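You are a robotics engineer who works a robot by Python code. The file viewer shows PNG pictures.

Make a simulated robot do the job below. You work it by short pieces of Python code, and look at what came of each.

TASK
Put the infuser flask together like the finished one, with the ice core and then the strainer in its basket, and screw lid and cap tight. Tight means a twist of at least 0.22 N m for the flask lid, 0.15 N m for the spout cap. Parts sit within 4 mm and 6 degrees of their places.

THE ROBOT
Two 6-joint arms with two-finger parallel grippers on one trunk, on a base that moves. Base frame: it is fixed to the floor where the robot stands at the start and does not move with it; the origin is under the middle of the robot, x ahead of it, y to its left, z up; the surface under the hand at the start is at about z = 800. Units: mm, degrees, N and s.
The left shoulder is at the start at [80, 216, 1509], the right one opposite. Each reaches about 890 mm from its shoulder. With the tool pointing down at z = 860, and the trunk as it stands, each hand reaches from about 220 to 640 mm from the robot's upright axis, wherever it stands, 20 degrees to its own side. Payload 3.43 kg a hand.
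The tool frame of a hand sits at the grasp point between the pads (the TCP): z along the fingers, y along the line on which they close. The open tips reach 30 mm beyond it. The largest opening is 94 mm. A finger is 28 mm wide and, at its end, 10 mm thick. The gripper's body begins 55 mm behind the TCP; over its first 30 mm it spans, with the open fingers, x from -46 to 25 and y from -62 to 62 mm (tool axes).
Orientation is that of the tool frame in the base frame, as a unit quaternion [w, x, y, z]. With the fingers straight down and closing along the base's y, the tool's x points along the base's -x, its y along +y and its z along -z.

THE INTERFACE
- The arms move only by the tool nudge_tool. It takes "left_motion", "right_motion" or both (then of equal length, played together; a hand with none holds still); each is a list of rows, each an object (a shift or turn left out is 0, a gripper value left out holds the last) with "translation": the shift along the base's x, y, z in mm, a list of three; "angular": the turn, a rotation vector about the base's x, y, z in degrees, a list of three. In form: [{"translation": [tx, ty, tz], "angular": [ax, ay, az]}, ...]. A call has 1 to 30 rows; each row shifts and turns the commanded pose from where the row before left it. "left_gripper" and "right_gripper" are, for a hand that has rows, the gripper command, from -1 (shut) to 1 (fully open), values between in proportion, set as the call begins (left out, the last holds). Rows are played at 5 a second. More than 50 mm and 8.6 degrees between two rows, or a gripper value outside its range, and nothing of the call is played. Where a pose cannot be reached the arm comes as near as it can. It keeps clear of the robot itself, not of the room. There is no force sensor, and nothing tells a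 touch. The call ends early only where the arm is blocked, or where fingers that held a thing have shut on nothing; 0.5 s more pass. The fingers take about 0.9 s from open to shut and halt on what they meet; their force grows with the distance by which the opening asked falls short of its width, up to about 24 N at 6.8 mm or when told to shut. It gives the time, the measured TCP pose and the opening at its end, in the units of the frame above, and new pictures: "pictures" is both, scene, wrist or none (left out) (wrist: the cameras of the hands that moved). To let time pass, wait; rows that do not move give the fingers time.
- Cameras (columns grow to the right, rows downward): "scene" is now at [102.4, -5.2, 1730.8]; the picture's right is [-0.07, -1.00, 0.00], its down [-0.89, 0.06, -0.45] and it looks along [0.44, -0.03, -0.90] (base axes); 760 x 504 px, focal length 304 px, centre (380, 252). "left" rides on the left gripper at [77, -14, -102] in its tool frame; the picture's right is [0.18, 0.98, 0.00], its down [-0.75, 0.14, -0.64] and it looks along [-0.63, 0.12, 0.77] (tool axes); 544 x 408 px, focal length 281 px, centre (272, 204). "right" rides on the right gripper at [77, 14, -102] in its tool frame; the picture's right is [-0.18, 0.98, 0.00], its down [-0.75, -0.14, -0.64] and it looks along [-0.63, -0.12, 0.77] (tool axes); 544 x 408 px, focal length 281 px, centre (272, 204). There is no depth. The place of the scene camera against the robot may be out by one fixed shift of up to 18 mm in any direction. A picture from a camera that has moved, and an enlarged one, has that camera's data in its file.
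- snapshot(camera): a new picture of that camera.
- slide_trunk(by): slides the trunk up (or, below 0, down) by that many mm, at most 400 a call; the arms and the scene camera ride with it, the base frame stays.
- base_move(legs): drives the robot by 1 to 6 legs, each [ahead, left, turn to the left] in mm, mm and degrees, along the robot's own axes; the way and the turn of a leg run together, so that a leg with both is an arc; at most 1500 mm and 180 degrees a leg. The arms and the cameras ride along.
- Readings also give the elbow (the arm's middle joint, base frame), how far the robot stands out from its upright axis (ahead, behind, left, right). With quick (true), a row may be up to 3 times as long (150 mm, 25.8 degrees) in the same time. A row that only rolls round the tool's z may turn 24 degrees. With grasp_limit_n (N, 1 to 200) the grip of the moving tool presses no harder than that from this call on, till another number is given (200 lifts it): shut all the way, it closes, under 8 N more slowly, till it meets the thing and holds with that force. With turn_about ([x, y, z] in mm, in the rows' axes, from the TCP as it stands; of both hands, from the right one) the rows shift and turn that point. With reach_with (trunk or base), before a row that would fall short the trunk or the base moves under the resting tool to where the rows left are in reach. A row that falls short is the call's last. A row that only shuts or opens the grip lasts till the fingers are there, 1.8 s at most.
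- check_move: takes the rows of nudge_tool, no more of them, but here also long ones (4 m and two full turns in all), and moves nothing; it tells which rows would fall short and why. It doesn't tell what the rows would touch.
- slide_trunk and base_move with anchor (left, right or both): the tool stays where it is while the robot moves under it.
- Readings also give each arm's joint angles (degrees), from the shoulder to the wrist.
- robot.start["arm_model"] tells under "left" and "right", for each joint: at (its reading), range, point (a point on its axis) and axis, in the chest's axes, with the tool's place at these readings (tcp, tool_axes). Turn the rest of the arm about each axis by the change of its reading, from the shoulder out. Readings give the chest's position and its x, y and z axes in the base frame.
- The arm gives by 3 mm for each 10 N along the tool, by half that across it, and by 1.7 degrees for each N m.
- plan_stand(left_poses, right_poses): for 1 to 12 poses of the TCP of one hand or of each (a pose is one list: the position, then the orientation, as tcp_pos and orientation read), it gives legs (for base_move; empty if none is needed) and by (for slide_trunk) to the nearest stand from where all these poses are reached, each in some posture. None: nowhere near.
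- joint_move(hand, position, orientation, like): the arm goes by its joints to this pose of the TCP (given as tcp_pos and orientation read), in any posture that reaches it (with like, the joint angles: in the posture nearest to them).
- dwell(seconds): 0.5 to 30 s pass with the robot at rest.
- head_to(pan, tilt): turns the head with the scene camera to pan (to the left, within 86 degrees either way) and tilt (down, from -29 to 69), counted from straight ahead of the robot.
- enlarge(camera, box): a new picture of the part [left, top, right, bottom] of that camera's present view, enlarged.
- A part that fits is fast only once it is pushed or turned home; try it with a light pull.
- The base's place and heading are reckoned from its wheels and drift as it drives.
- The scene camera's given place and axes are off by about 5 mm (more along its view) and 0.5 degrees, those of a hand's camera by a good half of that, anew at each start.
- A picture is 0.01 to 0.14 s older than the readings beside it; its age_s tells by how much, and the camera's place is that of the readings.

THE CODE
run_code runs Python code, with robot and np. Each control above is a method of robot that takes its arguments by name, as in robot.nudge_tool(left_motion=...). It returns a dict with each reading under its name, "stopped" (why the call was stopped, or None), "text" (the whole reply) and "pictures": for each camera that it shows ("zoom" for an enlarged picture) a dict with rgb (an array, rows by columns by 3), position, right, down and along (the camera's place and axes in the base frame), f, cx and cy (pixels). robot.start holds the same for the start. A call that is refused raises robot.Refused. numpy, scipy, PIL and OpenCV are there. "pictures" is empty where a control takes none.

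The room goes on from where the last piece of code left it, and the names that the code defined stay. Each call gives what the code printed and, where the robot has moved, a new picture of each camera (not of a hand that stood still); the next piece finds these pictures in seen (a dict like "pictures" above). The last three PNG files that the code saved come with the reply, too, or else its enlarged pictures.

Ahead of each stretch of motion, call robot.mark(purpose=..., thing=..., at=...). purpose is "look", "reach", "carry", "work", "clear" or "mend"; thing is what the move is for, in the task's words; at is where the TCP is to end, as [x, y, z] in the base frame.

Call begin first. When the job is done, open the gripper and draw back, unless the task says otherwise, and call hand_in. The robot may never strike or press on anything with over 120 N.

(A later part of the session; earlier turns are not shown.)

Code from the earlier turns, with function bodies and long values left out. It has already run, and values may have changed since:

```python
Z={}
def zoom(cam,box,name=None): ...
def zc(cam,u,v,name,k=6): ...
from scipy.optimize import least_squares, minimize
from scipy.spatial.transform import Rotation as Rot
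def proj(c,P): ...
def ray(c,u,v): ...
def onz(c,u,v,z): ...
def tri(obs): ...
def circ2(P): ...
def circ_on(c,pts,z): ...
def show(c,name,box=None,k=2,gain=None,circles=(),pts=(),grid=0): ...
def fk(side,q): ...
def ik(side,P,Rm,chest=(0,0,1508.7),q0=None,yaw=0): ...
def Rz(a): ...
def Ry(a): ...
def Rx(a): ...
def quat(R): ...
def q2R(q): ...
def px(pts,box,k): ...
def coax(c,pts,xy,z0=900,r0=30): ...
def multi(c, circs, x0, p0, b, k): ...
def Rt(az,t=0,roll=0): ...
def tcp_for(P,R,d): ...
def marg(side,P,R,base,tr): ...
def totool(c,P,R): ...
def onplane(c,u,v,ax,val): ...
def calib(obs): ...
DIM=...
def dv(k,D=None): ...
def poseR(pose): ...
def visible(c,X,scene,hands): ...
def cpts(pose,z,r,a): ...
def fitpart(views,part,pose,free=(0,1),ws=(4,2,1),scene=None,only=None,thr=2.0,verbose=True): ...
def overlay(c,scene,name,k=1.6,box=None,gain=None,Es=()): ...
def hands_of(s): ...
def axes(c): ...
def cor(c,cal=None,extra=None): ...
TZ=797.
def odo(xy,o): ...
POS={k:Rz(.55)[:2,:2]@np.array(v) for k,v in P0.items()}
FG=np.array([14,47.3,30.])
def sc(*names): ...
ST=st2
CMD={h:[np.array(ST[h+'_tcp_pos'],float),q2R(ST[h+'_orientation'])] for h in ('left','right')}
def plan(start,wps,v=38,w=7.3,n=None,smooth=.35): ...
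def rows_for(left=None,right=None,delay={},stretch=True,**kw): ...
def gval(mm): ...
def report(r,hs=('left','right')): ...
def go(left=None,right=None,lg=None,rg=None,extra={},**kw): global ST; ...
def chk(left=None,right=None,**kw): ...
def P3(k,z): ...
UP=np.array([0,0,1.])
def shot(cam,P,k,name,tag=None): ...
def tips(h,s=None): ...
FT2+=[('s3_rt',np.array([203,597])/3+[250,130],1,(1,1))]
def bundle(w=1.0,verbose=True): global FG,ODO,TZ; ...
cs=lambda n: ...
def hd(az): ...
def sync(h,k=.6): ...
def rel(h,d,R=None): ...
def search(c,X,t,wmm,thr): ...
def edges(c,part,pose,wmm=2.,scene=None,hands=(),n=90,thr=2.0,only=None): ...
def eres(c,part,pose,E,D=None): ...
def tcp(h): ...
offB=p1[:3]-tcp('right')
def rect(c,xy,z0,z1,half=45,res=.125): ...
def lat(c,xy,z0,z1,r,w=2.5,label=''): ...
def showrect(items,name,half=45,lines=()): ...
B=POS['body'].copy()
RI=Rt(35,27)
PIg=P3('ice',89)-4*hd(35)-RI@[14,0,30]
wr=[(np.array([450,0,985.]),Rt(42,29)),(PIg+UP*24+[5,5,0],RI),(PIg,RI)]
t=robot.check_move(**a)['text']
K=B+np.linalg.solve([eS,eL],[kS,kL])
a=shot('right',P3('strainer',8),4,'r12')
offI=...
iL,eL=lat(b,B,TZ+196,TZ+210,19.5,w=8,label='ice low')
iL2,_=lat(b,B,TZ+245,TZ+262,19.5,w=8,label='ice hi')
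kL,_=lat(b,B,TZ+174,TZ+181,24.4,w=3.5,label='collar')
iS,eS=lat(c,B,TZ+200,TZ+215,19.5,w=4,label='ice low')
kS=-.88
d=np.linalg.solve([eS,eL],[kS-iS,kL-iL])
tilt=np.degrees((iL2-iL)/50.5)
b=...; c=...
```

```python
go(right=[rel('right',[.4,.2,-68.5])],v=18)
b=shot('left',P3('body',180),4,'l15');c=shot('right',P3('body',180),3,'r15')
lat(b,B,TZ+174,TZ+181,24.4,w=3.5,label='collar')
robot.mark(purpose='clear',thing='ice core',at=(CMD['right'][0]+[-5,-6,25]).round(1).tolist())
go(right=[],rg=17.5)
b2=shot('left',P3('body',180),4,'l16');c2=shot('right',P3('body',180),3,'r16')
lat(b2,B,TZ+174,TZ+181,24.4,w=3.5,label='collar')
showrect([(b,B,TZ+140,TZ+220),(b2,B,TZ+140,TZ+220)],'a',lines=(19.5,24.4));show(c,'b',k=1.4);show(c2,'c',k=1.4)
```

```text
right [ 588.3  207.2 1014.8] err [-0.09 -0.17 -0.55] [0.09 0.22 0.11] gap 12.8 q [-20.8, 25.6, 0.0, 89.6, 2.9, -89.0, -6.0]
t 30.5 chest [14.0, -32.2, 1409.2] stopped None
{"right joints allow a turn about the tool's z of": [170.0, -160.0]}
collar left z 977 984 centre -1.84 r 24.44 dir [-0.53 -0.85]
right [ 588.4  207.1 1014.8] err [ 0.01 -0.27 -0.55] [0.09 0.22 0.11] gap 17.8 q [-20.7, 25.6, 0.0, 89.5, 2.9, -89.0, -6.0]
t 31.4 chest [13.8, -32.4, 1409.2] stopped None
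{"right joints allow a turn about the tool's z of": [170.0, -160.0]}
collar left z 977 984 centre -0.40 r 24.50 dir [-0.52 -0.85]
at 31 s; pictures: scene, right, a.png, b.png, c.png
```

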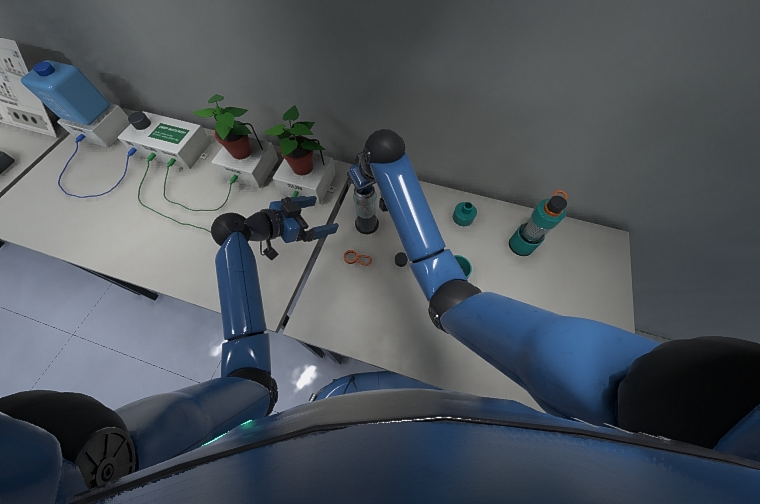

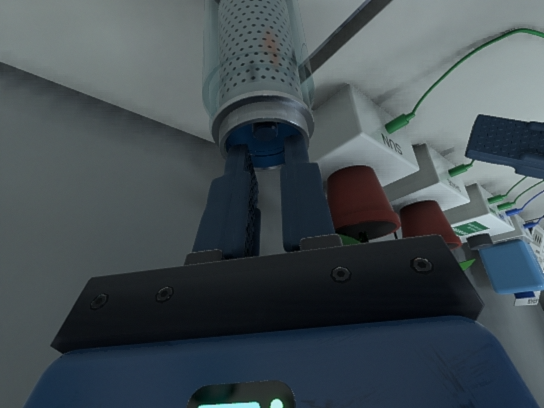

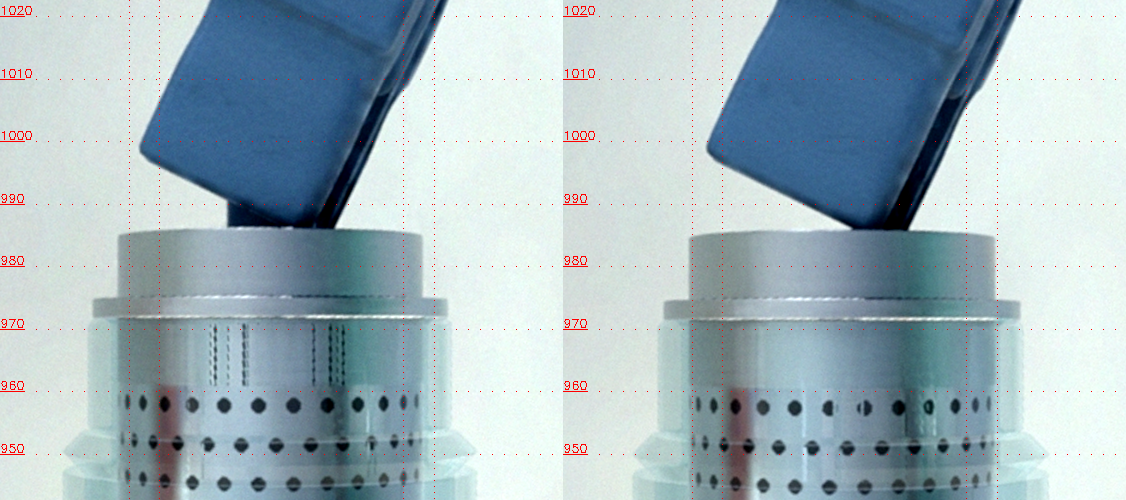

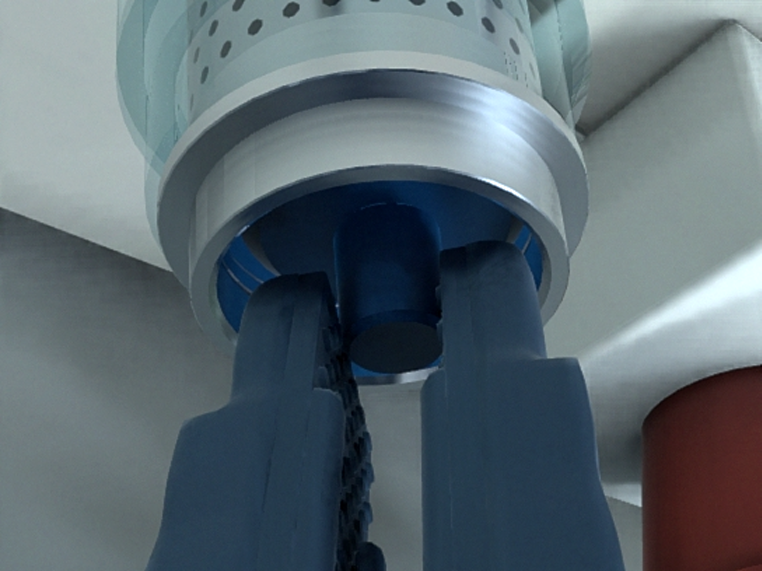

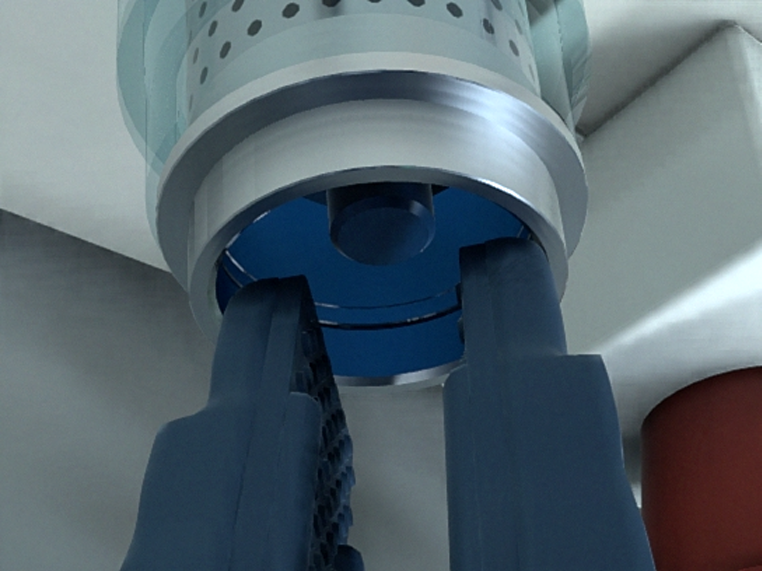

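```python
def z_on_axis(c,u,v,xy):
    d=ray(c,u,v);t=((np.array(xy)-c['position'][:2])@d[:2])/(d[:2]@d[:2]);return c['position']+t*d
print('knob top',z_on_axis(c2,382/1.4,235/1.4,[593,212.5]),'rim',z_on_axis(c2,380/1.4,288/1.4,[593,212.5]))
go(right=[rel('right',[-3,-4,22])])
POS['strainer']=np.array([439.8,-204.7])
RS=Rt(20,0);PSg=P3('strainer',10.8+30)
wr=[(np.array([545,100,1030.]),Rt(42,20)),(np.array([452,-170,900.]),Rt(22,2)),(PSg+UP*22,RS),(PSg,RS)]
a,_=rows_for(right=wr);t=robot.check_move(**a)['text'];print(t)
if 'every row' in t:
    robot.mark(purpose='reach',thing='strainer',at=PSg.round(1).tolist())
    go(right=wr,rg=34)
    a=shot('right',P3('strainer',12),3,'r17')
    pS,_=fitpart([a],'strainer',P3('strainer',0),free=(0,1,2),ws=(3,1.5,.7));fitpart([a],'strainer',P3('strainer',0),free=(0,1),ws=(3,1.5,.7));print(P3('strainer',0))
    overlay(a,{'strainer':pS},'a',k=2)
    c=shot('scene',P3('body',120),6,'s17');show(c,'b',k=3,box=[260,100,500,400])
    pK,_=fitpart([c],'basket',np.r_[B,874],free=(0,1,2),only=[1,2,3]);pB,_=fitpart([c],'body',P3('body',0),only=[0,1,100])
```

```text
knob top [593.03 212.47 973.82] rim [593.62 211.82 982.27]
right [ 585.   203.6 1037.2] err [-0.39  0.23 -0.15] [0.09 0.22 0.11] gap 17.8 q [-20.6, 26.0, 0.0, 93.1, 3.0, -92.9, -5.9]
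t 32.4 chest [13.7, -32.3, 1409.2] stopped None
{"right joints allow a turn about the tool's z of": [170.0, -160.0]}
every row is in reach
right [ 439.8 -203.8  843.9] err [0.   0.9  0.51] [-0.02  0.11 -0.08] gap 33.7 q [23.4, -13.8, 0.0, 110.5, -0.1, -96.9, -20.7]
t 36.5 chest [13.7, -32.4, 1409.2] stopped None
{"right joints allow a turn about the tool's z of": [190.0, -150.0]}
strainer [ 438.78 -204.52  805.94    0.      0.  ] n [106] med 0.2
strainer [ 440.83 -204.38  802.59    0.      0.  ] n [104] med 0.2
[ 439.8  -204.7   802.59]
basket [591.77 211.66 873.41   0.     0.  ] n [243] med 0.13
body [592.78 211.42 802.59   0.     0.  ] n [144] med 0.13
at 37 s; pictures: scene, right, a.png, b.png
```

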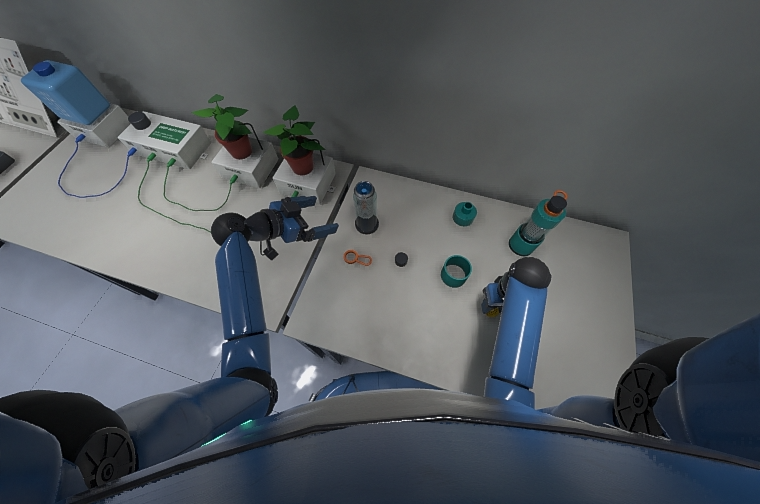

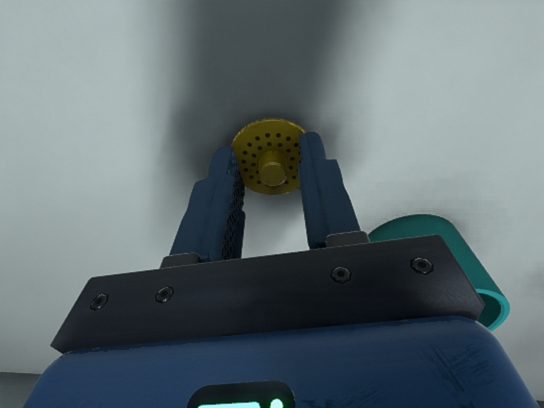

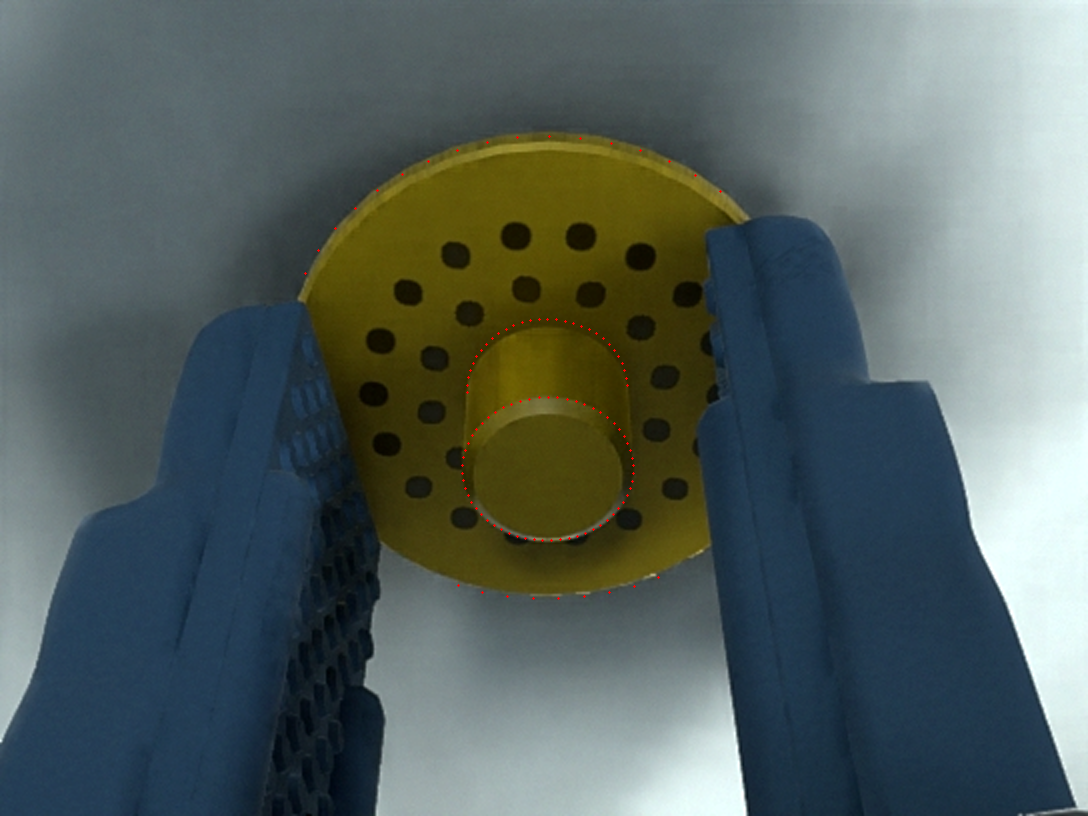

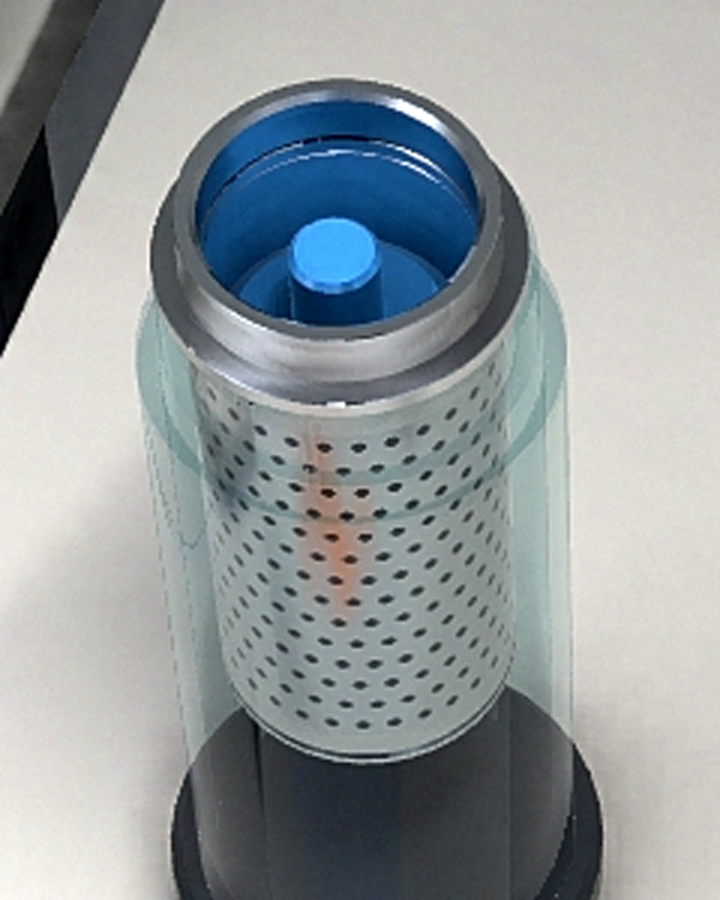

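```python
go(right=[],rg=0)
KR=np.array([593.2,212.5])
if 11<ST['right_finger_gap']<16:
    RS2=Rt(50,0);PSh=np.r_[KR-[.3,.3],1031.5]
    wr=[rel('right',[2,4,55]),(np.array([545,105,1036.]),Rt(44,0)),(PSh+[-10,-22,5],RS2),(PSh,RS2)]
    a,_=rows_for(right=wr);t=robot.check_move(**a)['text'];print(t)
    if 'every row' in t:
        robot.mark(purpose='carry',thing='strainer',at=(PSh-UP*11).round(1).tolist())
        go(right=wr)
        b=shot('left',P3('body',190),5,'l18');c=shot('scene',P3('body',180),6,'s18');a=shot('right',P3('body',185),2.6,'r18')
        showrect([(b,B,TZ+160,TZ+225),(c,B,TZ+160,TZ+225)],'a',lines=(19.5,24.4));show(a,'b',k=1.6)
```

```text
right [ 440.1 -203.8  843.7] err [0.3  0.9  0.31] [-0.02  0.11 -0.08] gap 13.9 q [23.4, -13.8, 0.0, 110.4, -0.1, -96.8, -20.7]
t 37.3 chest [13.7, -32.4, 1409.2] stopped None
{"right joints allow a turn about the tool's z of": [190.0, -150.0]}
right hand would fall short: row 6, 7, 8, 9, 10, 11, 12 (row 6: joint 5 at its end (1 is at the shoulder); short by 13.0 mm and 1.0 degrees; another posture of the arm reaches the last pose; with reach_with the robot looks for a place from which the rows are in reach)
at 37 s; pictures: scene, right
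```

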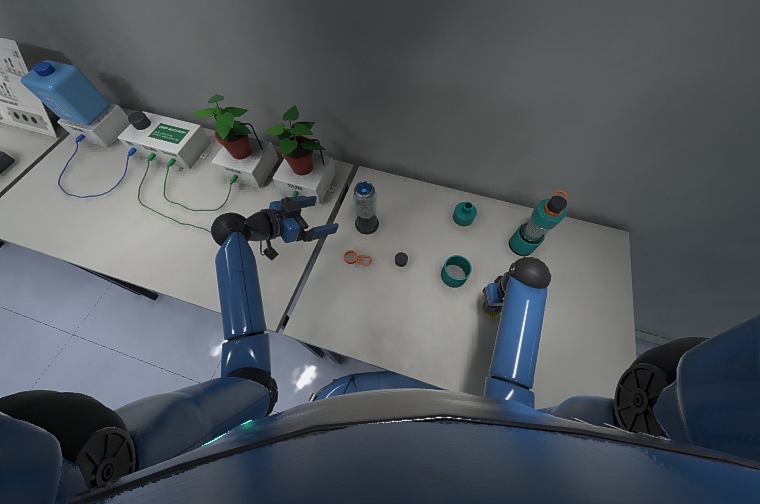

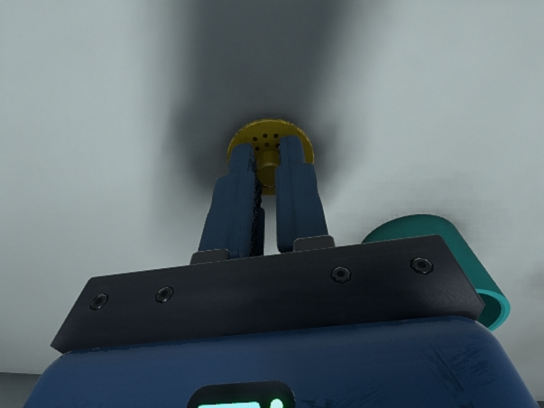

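```python
wr=[rel('right',[2,4,55]),(np.array([555,115,1032.]),Rt(44,10)),(PSh+[-8,-22,5],Rt(49,1)),(PSh,RS2)]
a,_=rows_for(right=wr);t=robot.check_move(**a)['text'];print(t)
if 'every row' in t:
    robot.mark(purpose='carry',thing='strainer',at=(PSh-UP*11).round(1).tolist())
    go(right=wr)
    b=shot('left',P3('body',190),5,'l18');c=shot('scene',P3('body',180),6,'s18');a=shot('right',P3('body',185),2.6,'r18')
    showrect([(b,B,TZ+160,TZ+225),(c,B,TZ+160,TZ+225)],'a',lines=(19.5,24.4));show(a,'b',k=1.6)
```

```text
every row is in reach
right [ 592.9  211.5 1031.4] err [-0.  -0.7 -0.1] [-0.1  -0.05 -0.1 ] gap 13.9 q [-21.8, 43.6, 0.0, 64.8, -0.2, -108.4, -5.4]
t 41.0 chest [13.7, -32.5, 1409.2] stopped None
{"right joints allow a turn about the tool's z of": [170.0, -160.0]}
at 41 s; pictures: scene, right, a.png, b.png
```

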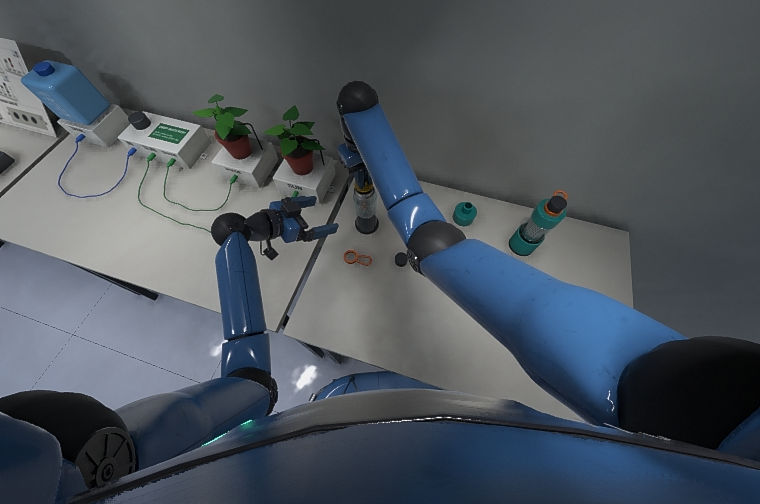

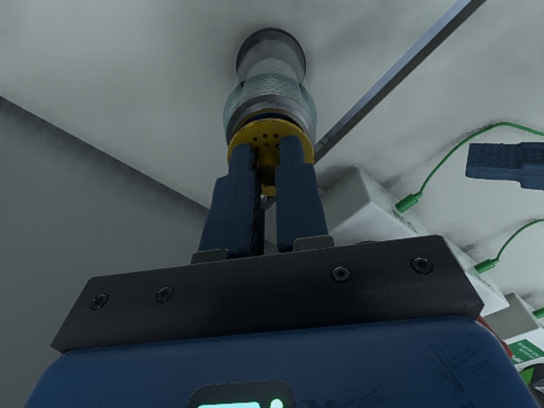

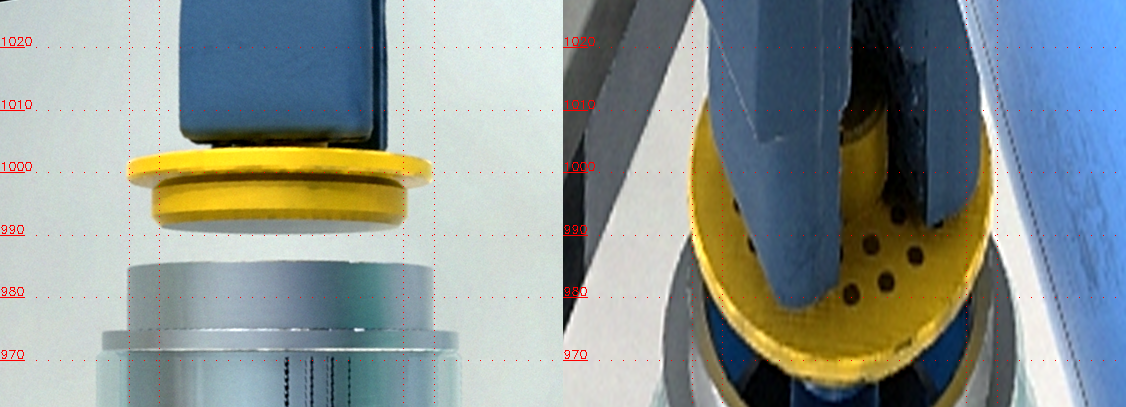

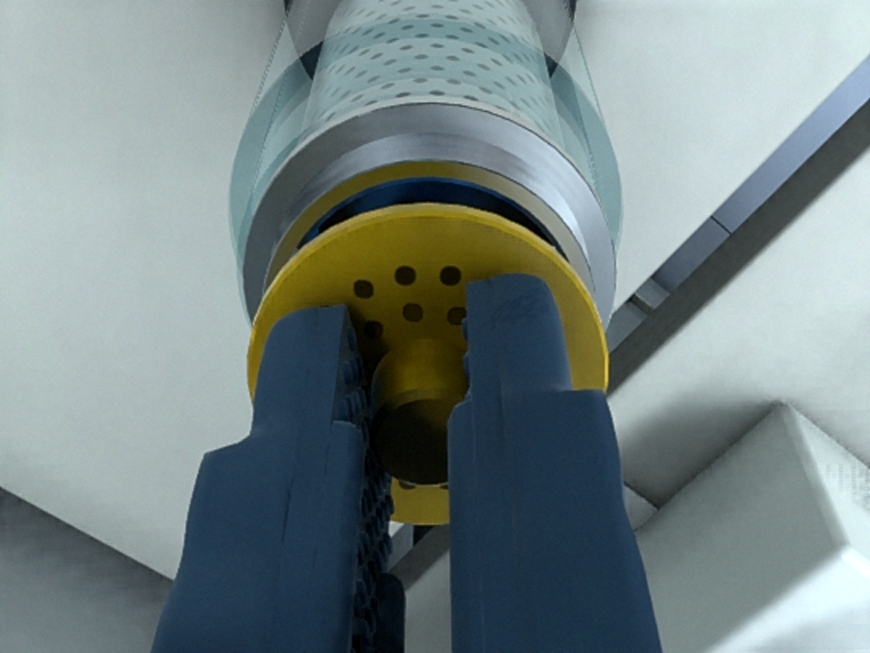

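```python
go(right=[rel('right',[0,0,-15.3])],v=5)
b=shot('left',P3('body',185),5,'l19');c=shot('scene',P3('body',180),6,'s19')
showrect([(b,B,TZ+160,TZ+225),(c,B,TZ+160,TZ+225)],'a',lines=(19.5,24.4))
```

```text
right [ 593.   213.9 1017.4] err [0.1 1.7 1.2] [ 0.05 -0.1  -0.2 ] gap 13.9 q [-21.7, 43.4, 0.0, 62.7, -0.1, -106.1, -5.4]
t 42.2 chest [14.0, -32.0, 1409.3] stopped None
{"right joints allow a turn about the tool's z of": [170.0, -160.0]}
at 42 s; pictures: scene, right, a.png
```

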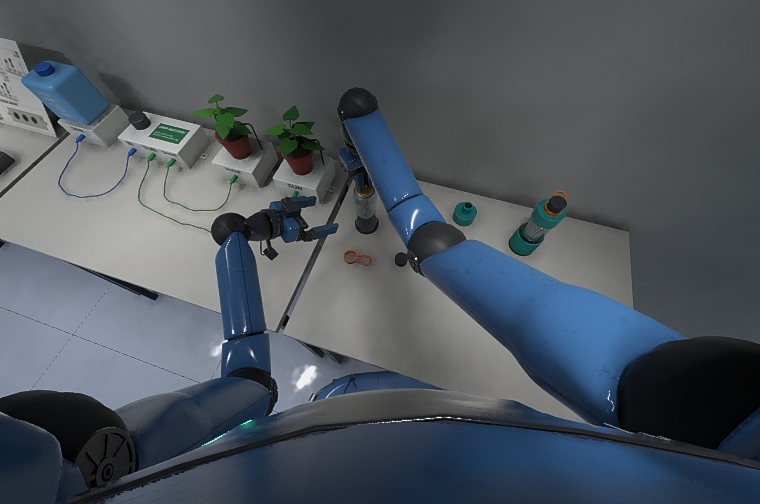

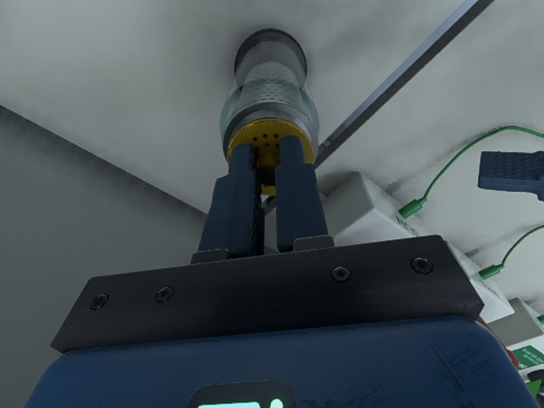

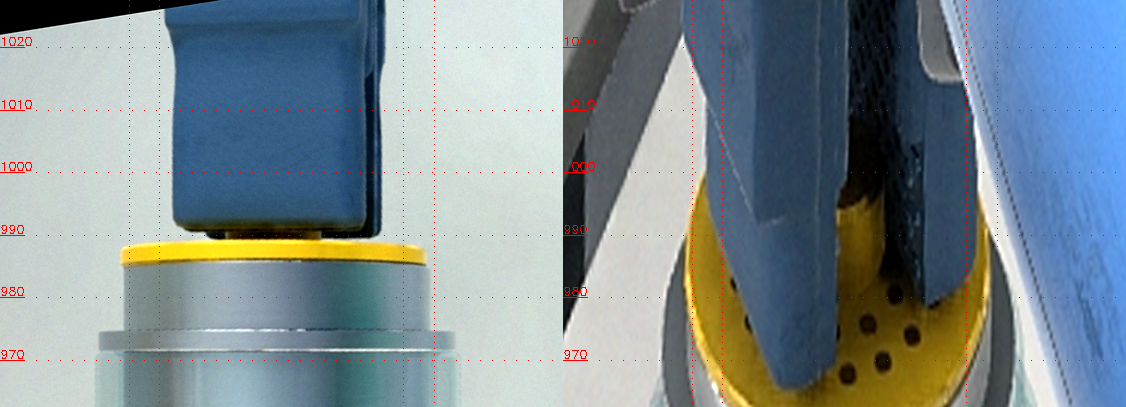

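```python
c=shot('scene',P3('sleeve',30)*.5+P3('lid',30)*.5,5,'s20')
pSl,_=fitpart([c],'sleeve',P3('sleeve',0));pLd,_=fitpart([c],'lid',P3('lid',0));print(POS['sleeve'],POS['lid'])
robot.mark(purpose='clear',thing='strainer',at=(CMD['right'][0]+[3,-5,24]).round(1).tolist())
go(right=[rel('right',[1,-2,24])],rg=32,delay={'right':3})
RLd=Rt(115,0);PLd=P3('lid',16+30)
RSl=Rt(-50,60);PSl=tcp_for(P3('sleeve',48),RSl,20)
wr=[(np.array([630,120,1036.]),Rt(66,0)),(PLd+UP*75+[-8,20,0],RLd),(PLd+UP*40,RLd)]
wl=[(np.array([448,150,960.]),Rt(-44,60)),(PSl-RSl[:,2]*75,RSl),(PSl-RSl[:,2]*30,RSl)]
chk(left=wl,right=wr,delay={'left':3})
```

```text
sleeve [508.73 -85.63 802.59   0.     0.  ] n [16] med 0.43
lid [715.16 -74.12 802.59   0.     0.  ] n [354] med 0.14
[506.87 -87.83] [715.16 -74.21]
right [ 596.2  211.1 1038.9] err [ 2.3  0.9 -1.3] [ 0.05 -0.1  -0.2 ] gap 31.8 q [-21.6, 44.0, 0.0, 65.5, -0.1, -109.4, -5.6]
t 44.2 chest [14.0, -31.8, 1408.0] stopped None
{"right joints allow a turn about the tool's z of": [170.0, -160.0]}
rows [15, 15]
every row is in reach
at 44 s; pictures: scene, right, 183_zoom.png
```

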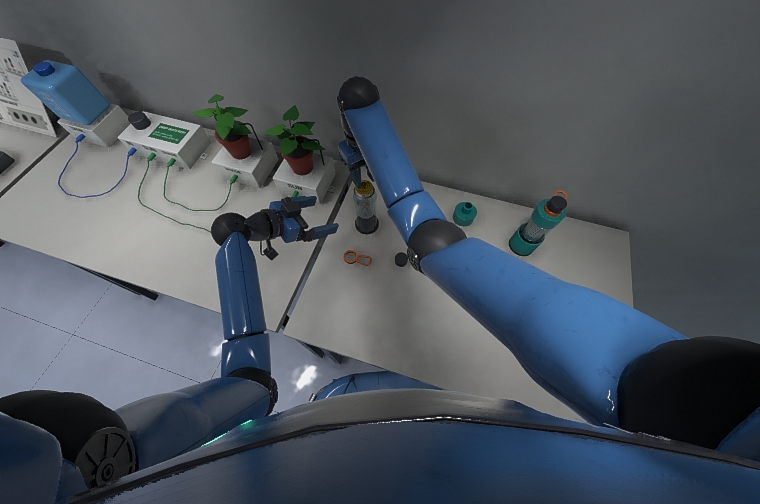

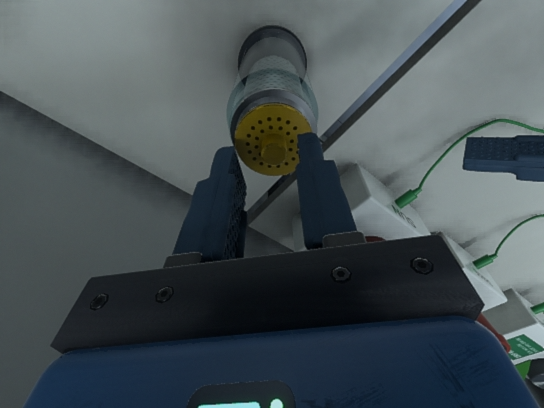

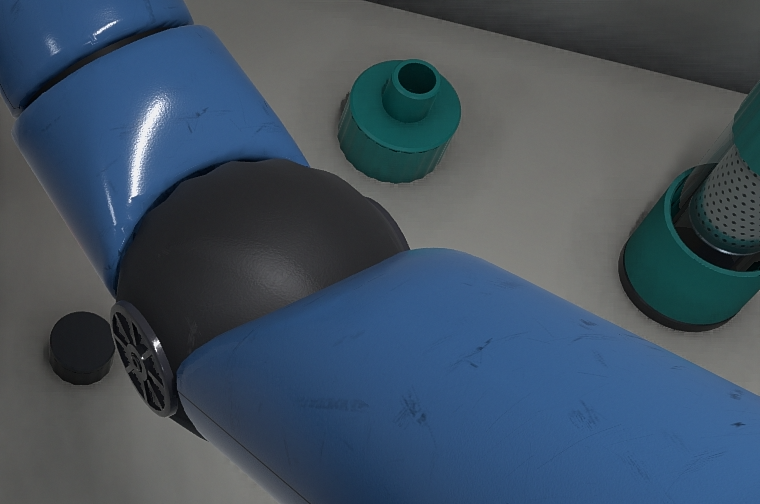

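```python
wr[0]=(np.array([630,120,1044.]),Rt(66,0))
a,_=rows_for(left=wl,right=wr,delay={'left':3});t=robot.check_move(**a)['text'];print(t)
if 'every row' in t:
    robot.mark(purpose='reach',thing='sleeve (left hand) and flask lid (right hand)',at=PSl.round(1).tolist())
    go(left=wl,right=wr,delay={'left':3},rg=86)
    a=shot('right',P3('lid',35),2.2,'r21');b=shot('left',P3('sleeve',30),1.8,'l21');c=shot('scene',P3('sleeve',40)+[-30,50,0],5,'s21');c2=shot('scene',P3('body',100),6,'s21b')
    pLd,_=fitpart([a],'lid',P3('lid',0),free=(0,1,2));fitpart([a],'lid',P3('lid',0))
    pSl,_=fitpart([b],'sleeve',P3('sleeve',0),free=(0,1,2));fitpart([c],'sleeve',P3('sleeve',0));pB,_=fitpart([c2],'body',P3('body',0),only=[0,1,100])
    overlay(a,{'lid':pLd},'a');overlay(b,{'sleeve':pSl},'b');overlay(c,sc('sleeve'),'c')
```

```text
every row is in reach
left [479.6 -54.7 875.4] err [ 0.56 -0.04 -0.19] [-0.01  0.14 -0.06] gap 94.2 q [-40.6, 4.8, 0.0, 78.7, 48.0, -38.3, -58.4]
right [715.4 -72.8 888.4] err [ 0.24  1.41 -0.19] [ 0.12  0.19 -0.25] gap 85.5 q [9.6, 35.9, 0.0, 52.7, 0.2, -88.8, -101.7]
t 47.8 chest [13.2, -32.1, 1408.7] stopped None
{"left joints allow a turn about the tool's z of": [110.0, -230.0], "right joints allow a turn about the tool's z of": [270.0, -70.0]}
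lid [718.16 -75.5  802.82   0.     0.  ] n [337] med 0.12
lid [718.13 -75.38 802.59   0.     0.  ] n [337] med 0.13
sleeve [504.89 -82.96 802.62   0.     0.  ] n [195] med 0.23
sleeve [506.94 -87.77 802.59   0.     0.  ] n [255] med 0.15
body [592.77 211.39 802.59   0.     0.  ] n [144] med 0.13
at 48 s; pictures: scene, right, left, a.png, b.png, c.png
```

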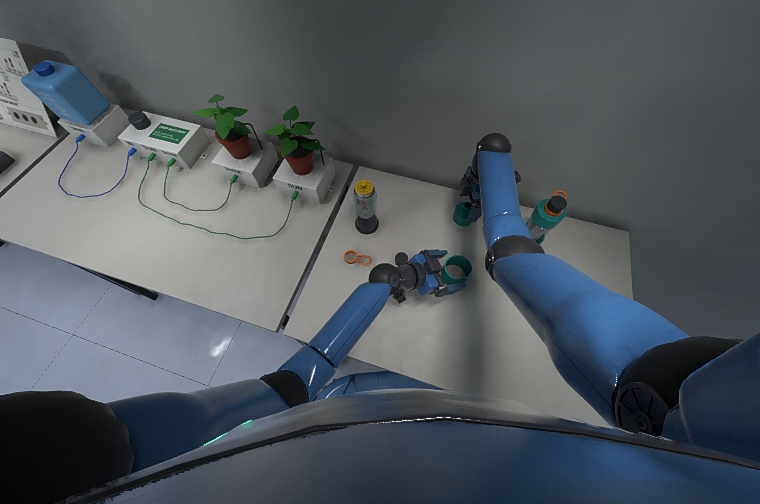

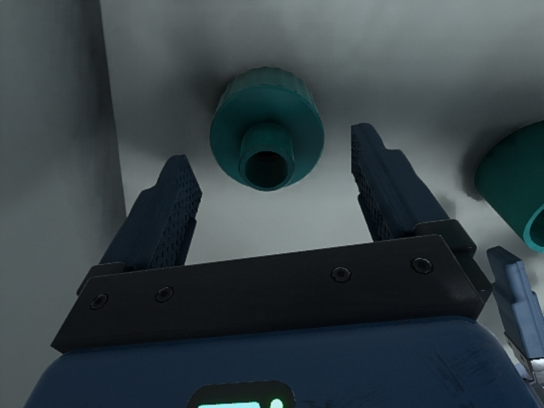

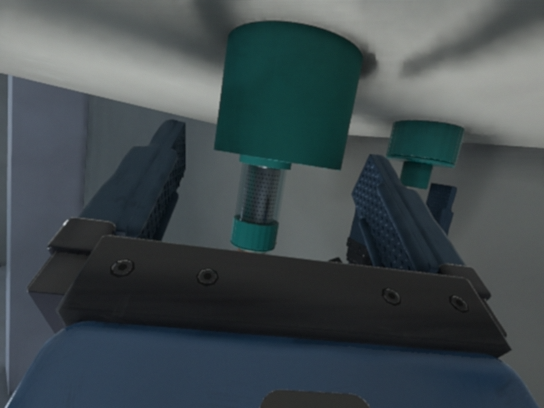

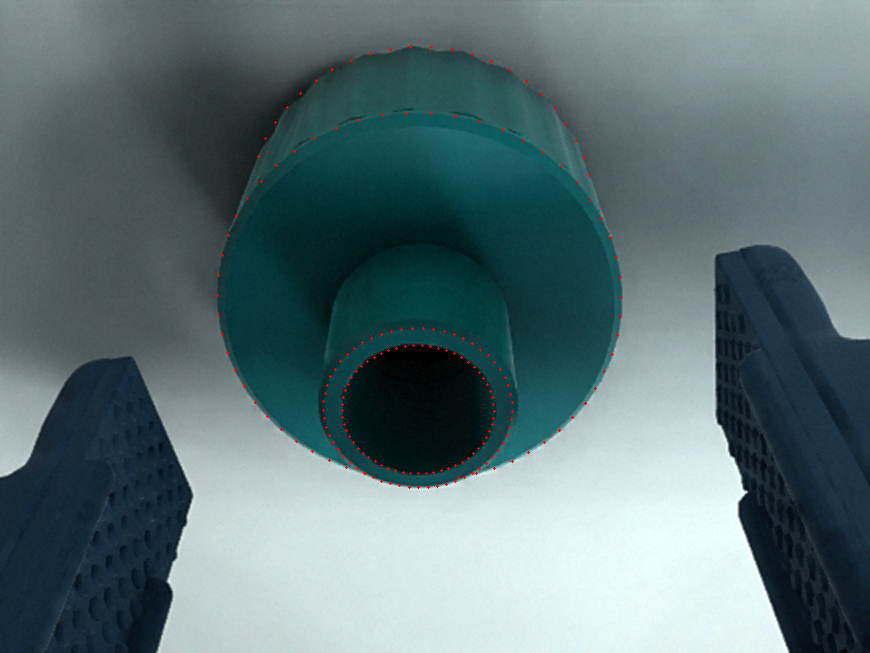

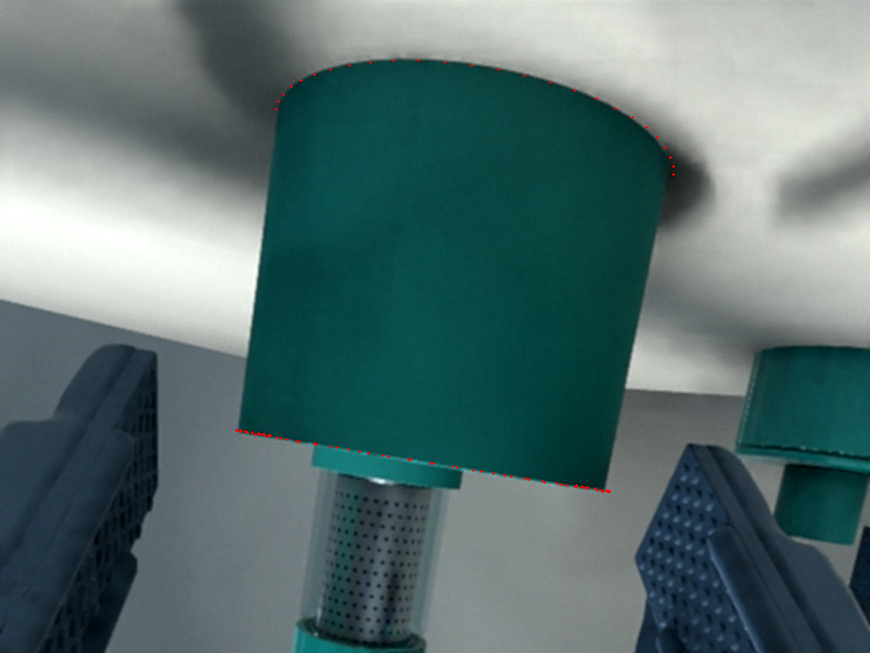

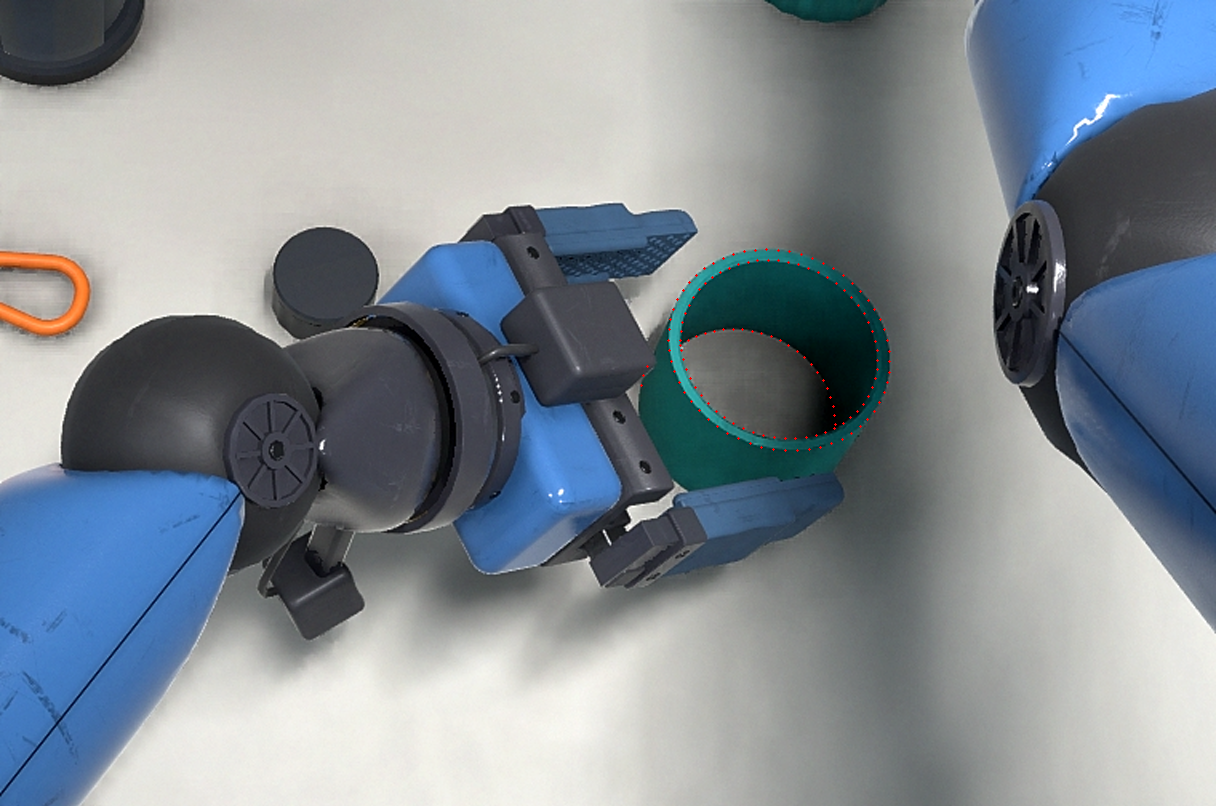

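```python
EXT={}
for hi,h in enumerate(('left','right')):
    L={}
    for n,c in Z.items():
        if c['cam']==h:
            P,R,g=c['hands'][hi];t=totool(c,P,R);L[c['shot']]=(t['position'],axes(t))
    Pm=np.array([v[0] for v in L.values()]);Rm=Rot.from_matrix([v[1] for v in L.values()])
    EXT[h]=(Pm.mean(0),Rm.mean().as_matrix());print(h,len(L),Pm.mean(0),Pm.std(0),np.degrees((Rm*Rm.mean().inv()).as_rotvec().std(0)))
def rigid(n):
    c=dict(Z[n]);h=c['cam'];P,R,g=c['hands'][int(h=='right')]
    c['position']=P+R@EXT[h][0];c['right'],c['down'],c['along']=(R@EXT[h][1]).T
    return cor(c)
def intool(n,X):
    P,R,g=Z[n]['hands'][int(Z[n]['cam']=='right')];return R.T@(np.array(X[:3])-P)
p,_=fitpart([rigid('r21')],'lid',pLd,free=(0,1,2),ws=(2,1));print('lid in tool',intool('r21',p[:3]+UP*30));pLd=p
p,_=fitpart([rigid('l21')],'sleeve',pSl,free=(0,1,2),ws=(2,1));print('sleeve in tool',intool('l21',p[:3]+UP*48));pSl=p
P=Z['r18']['hands'][1][0];p,_=fitpart([rigid('r18')],'strainer',P-UP*38.5,free=(0,1,2),ws=(2,1));print('held strainer in tool',intool('r18',p[:3]+UP*12))
P=Z['r7_bk']['hands'][1][0];p,_=fitpart([rigid('r7_bk')],'basket',P+offB,free=(0,1),ws=(2,1),only=[2,100]);print('held basket in tool',intool('r7_bk',p[:3]+UP*107))
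lat(rigid('l21'),POS['sleeve'],TZ+20,TZ+50,38,w=5,label='sleeve');lat(cs('s21'),POS['sleeve'],TZ+45,TZ+56,38,w=2,label='sleeve')
lat(cs('l3_fin'),POS['fin'],TZ+25,TZ+60,38,w=4,label='fin sleeve');lat(cs('s2_fin'),POS['fin'],TZ+25,TZ+60,38,w=4,label='fin sleeve');lat(cs('s2_fin'),POS['fin'],TZ+105,TZ+130,33,w=2,label='fin tube')
showrect([(cs('l3_fin'),POS['fin'],TZ+120,TZ+230),(cs('s2_fin'),POS['fin'],TZ+120,TZ+230)],'a',lines=(33.15,))
showrect([(cs('l3_fin'),POS['fin'],TZ-15,TZ+90),(cs('s21'),POS['sleeve'],TZ-15+40,TZ+90+40)],'b',lines=(33.15,38))
```

```text
left 16 [  76.46  -12.44 -101.78] [0.61 1.18 0.45] [0.06 0.09 0.04]
right 14 [  77.06   14.03 -101.7 ] [0.86 0.77 1.03] [0.07 0.07 0.06]
lid [718.13 -73.58 803.66   0.     0.  ] n [337] med 0.12
lid in tool [ 2.04 -2.27 54.73]
sleeve [505.41 -82.29 802.62   0.     0.  ] n [161] med 0.09
sleeve in tool [ 2.53  2.13 45.06]
strainer [593.88 211.58 989.04   0.     0.  ] n [35] med 0.06
held strainer in tool [-0.72 -0.64 30.36]
basket [592.83 212.11 978.01   0.     0.  ] n [140] med 0.16
held basket in tool [ 9.19 -0.75 27.7 ]
sleeve left z 823 853 centre -3.75 r 38.12 dir [-0.7  -0.71]
sleeve scene z 848 859 centre -0.06 r 37.81 dir [-0.24 -0.97]
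fin sleeve left z 828 863 centre 0.81 r 37.69 dir [-0.89 -0.45]
fin sleeve scene z 828 863 centre -0.06 r 37.81 dir [-0.44 -0.9 ]
fin tube scene z 908 933 centre -0.12 r 33.12 dir [-0.44 -0.9 ]
at 48 s; pictures: a.png, b.png
```

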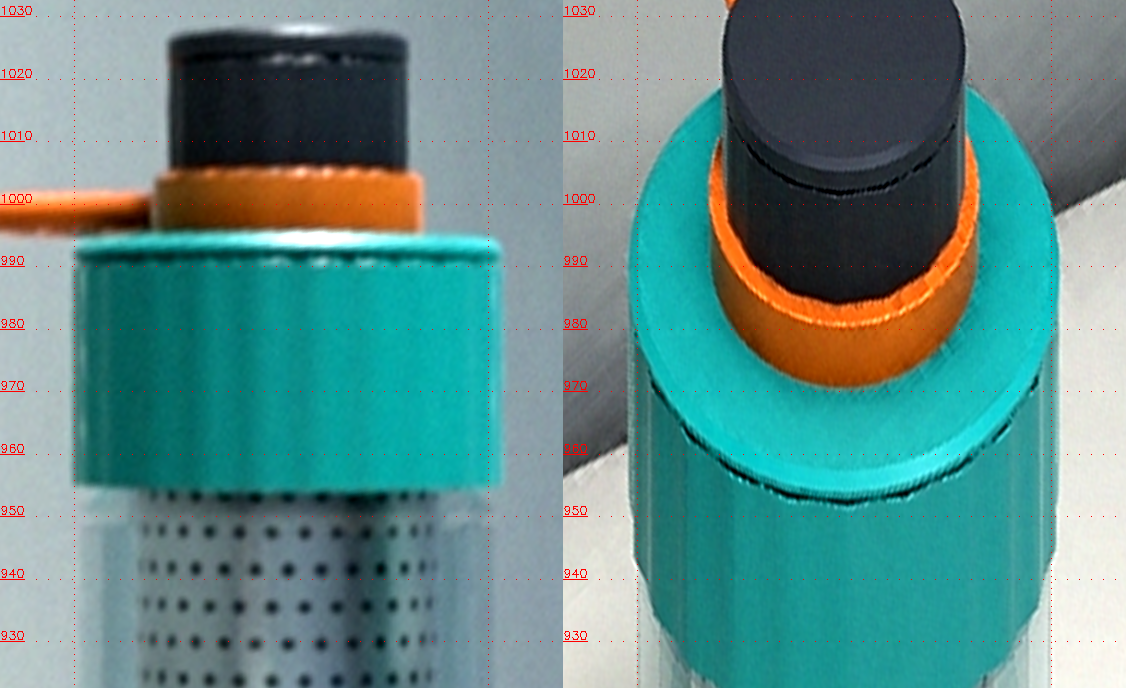

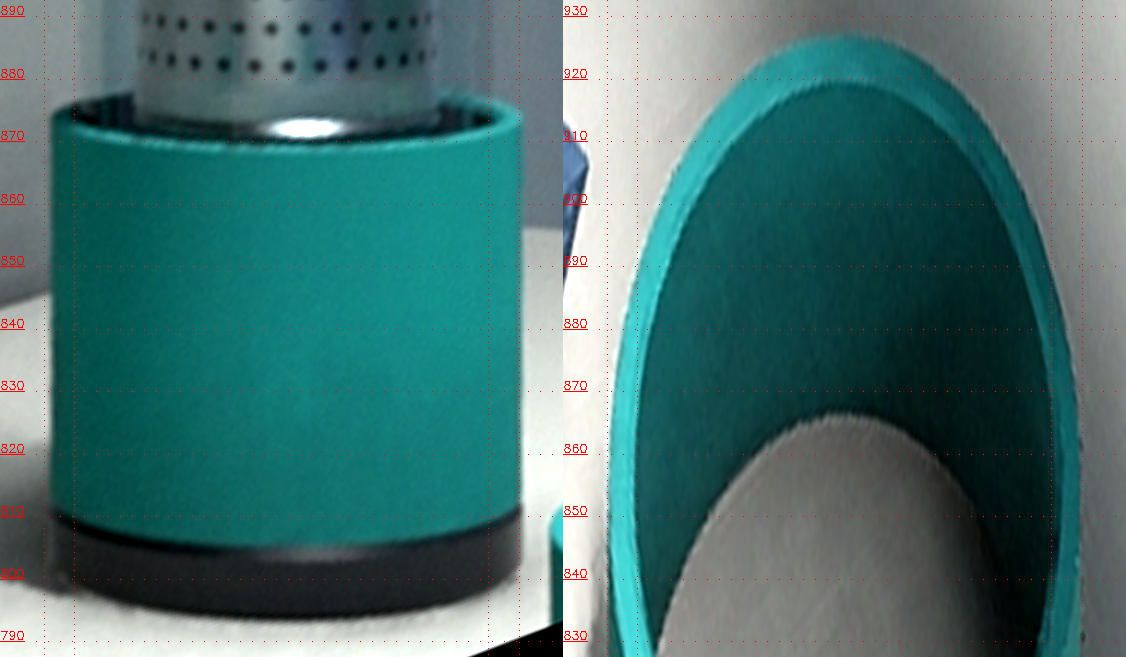

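```python
for hi,h in enumerate(('left','right')):
    obs=[o for o in FT2 if o[0][:3]==h[0]+'_f'];E0=EXT[h][0].copy()
    def f(p):
        EXT[h]=(p,EXT[h][1]);out=[]
        for n,uv,_,sg in obs:
            c=rigid(n);P,R,g=Z[n]['hands'][hi];out+=list((proj(c,P+R@(FG*[*sg,1]))[0]-uv)/c['f']*150)
        return out
    s=least_squares(f,E0);f(s.x);print(h,s.x,s.fun)
DIM['s_h']=59.8
p,_=fitpart([rigid('r21')],'lid',pLd,free=(0,1,2),ws=(2,1));tl=intool('r21',p[:3]+UP*16);print('lid in tool',tl)
p,_=fitpart([rigid('l21')],'sleeve',P3('sleeve',0),free=(0,1,2),ws=(3,2,1));ts=intool('l21',p[:3]+UP*48);print('sleeve in tool',ts)
P=Z['r18']['hands'][1][0];p,_=fitpart([rigid('r18')],'strainer',P-UP*38.5,free=(0,1,2),ws=(2,1));y0=intool('r18',p[:3]+UP*12)[1];print('held strainer y',y0)
dR_=RLd@(tl-[0,y0,30]);dL_=RSl@(ts-[0,0,20]);print(dR_,dL_,'nominal',PLd-CMD['right'][0],PSl-CMD['left'][0])
if np.linalg.norm(dR_-(PLd-CMD['right'][0]))<5 and np.linalg.norm(dL_-(PSl-CMD['left'][0]))<6:
    go(left=[rel('left',dL_)],right=[rel('right',dR_)],v=18)
    a=shot('right',P3('lid',35),1.8,'r22');b=shot('left',P3('sleeve',30),1.6,'l22');c=shot('scene',P3('sleeve',40)+[-20,30,0],6,'s22')
    p,_=fitpart([rigid('r22')],'lid',pLd,free=(0,1,2),ws=(3,1));print('lid in tool',intool('r22',p[:3]+UP*16));overlay(rigid('r22'),{'lid':p},'a')
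    p,_=fitpart([rigid('l22')],'sleeve',P3('sleeve',0),free=(0,1,2),ws=(3,2,1));print('sleeve in tool',intool('l22',p[:3]+UP*48));overlay(rigid('l22'),{'sleeve':p},'b');show(c,'c',k=1.5)
```

```text
left [  77.65  -13.41 -102.17] [ 0.08  0.   -0.02  0.08  0.14 -0.25 -0.22  0.2 ]
right [  77.31   14.65 -102.46] [ 0.02  0.3   0.01 -0.59 -0.17 -0.03  0.16  0.3 ]
lid [717.65 -74.02 804.34   0.     0.  ] n [335] med 0.12
lid in tool [ 2.28 -1.68 68.05]
sleeve [507.18 -84.02 800.29   0.     0.  ] n [198] med 0.07
sleeve in tool [ 3.31  2.38 48.36]
strainer [593.32 211.85 989.54   0.     0.  ] n [35] med 0.05
held strainer y -0.037757973757073716
[  2.45  -1.37 -38.05] [ 16.54 -16.02 -17.05] nominal [  0.   0. -40.] [ 16.7 -19.9 -15. ]
left [495.9 -69.3 857.4] err [ 0.32  1.38 -1.14] [-0.1   0.18 -0.11] gap 94.2 q [-42.0, 9.1, 0.0, 70.1, 51.5, -34.4, -62.5]
right [718.9 -75.1 848.5] err [ 1.29  0.48 -2.04] [ 0.12  0.19 -0.25] gap 85.5 q [9.8, 38.9, 0.0, 40.4, 0.2, -79.5, -101.9]
t 49.1 chest [13.6, -32.3, 1408.7] stopped None
{"left joints allow a turn about the tool's z of": [110.0, -230.0], "right joints allow a turn about the tool's z of": [270.0, -70.0]}
lid [717.85 -74.49 802.14   0.     0.  ] n [269] med 0.12
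lid in tool [-0.89  0.63 30.37]
sleeve [507.45 -82.92 799.86   0.     0.  ] n [130] med 0.04
sleeve in tool [-0.68  0.16 20.23]
at 49 s; pictures: scene, right, left, a.png, b.png, c.png
```

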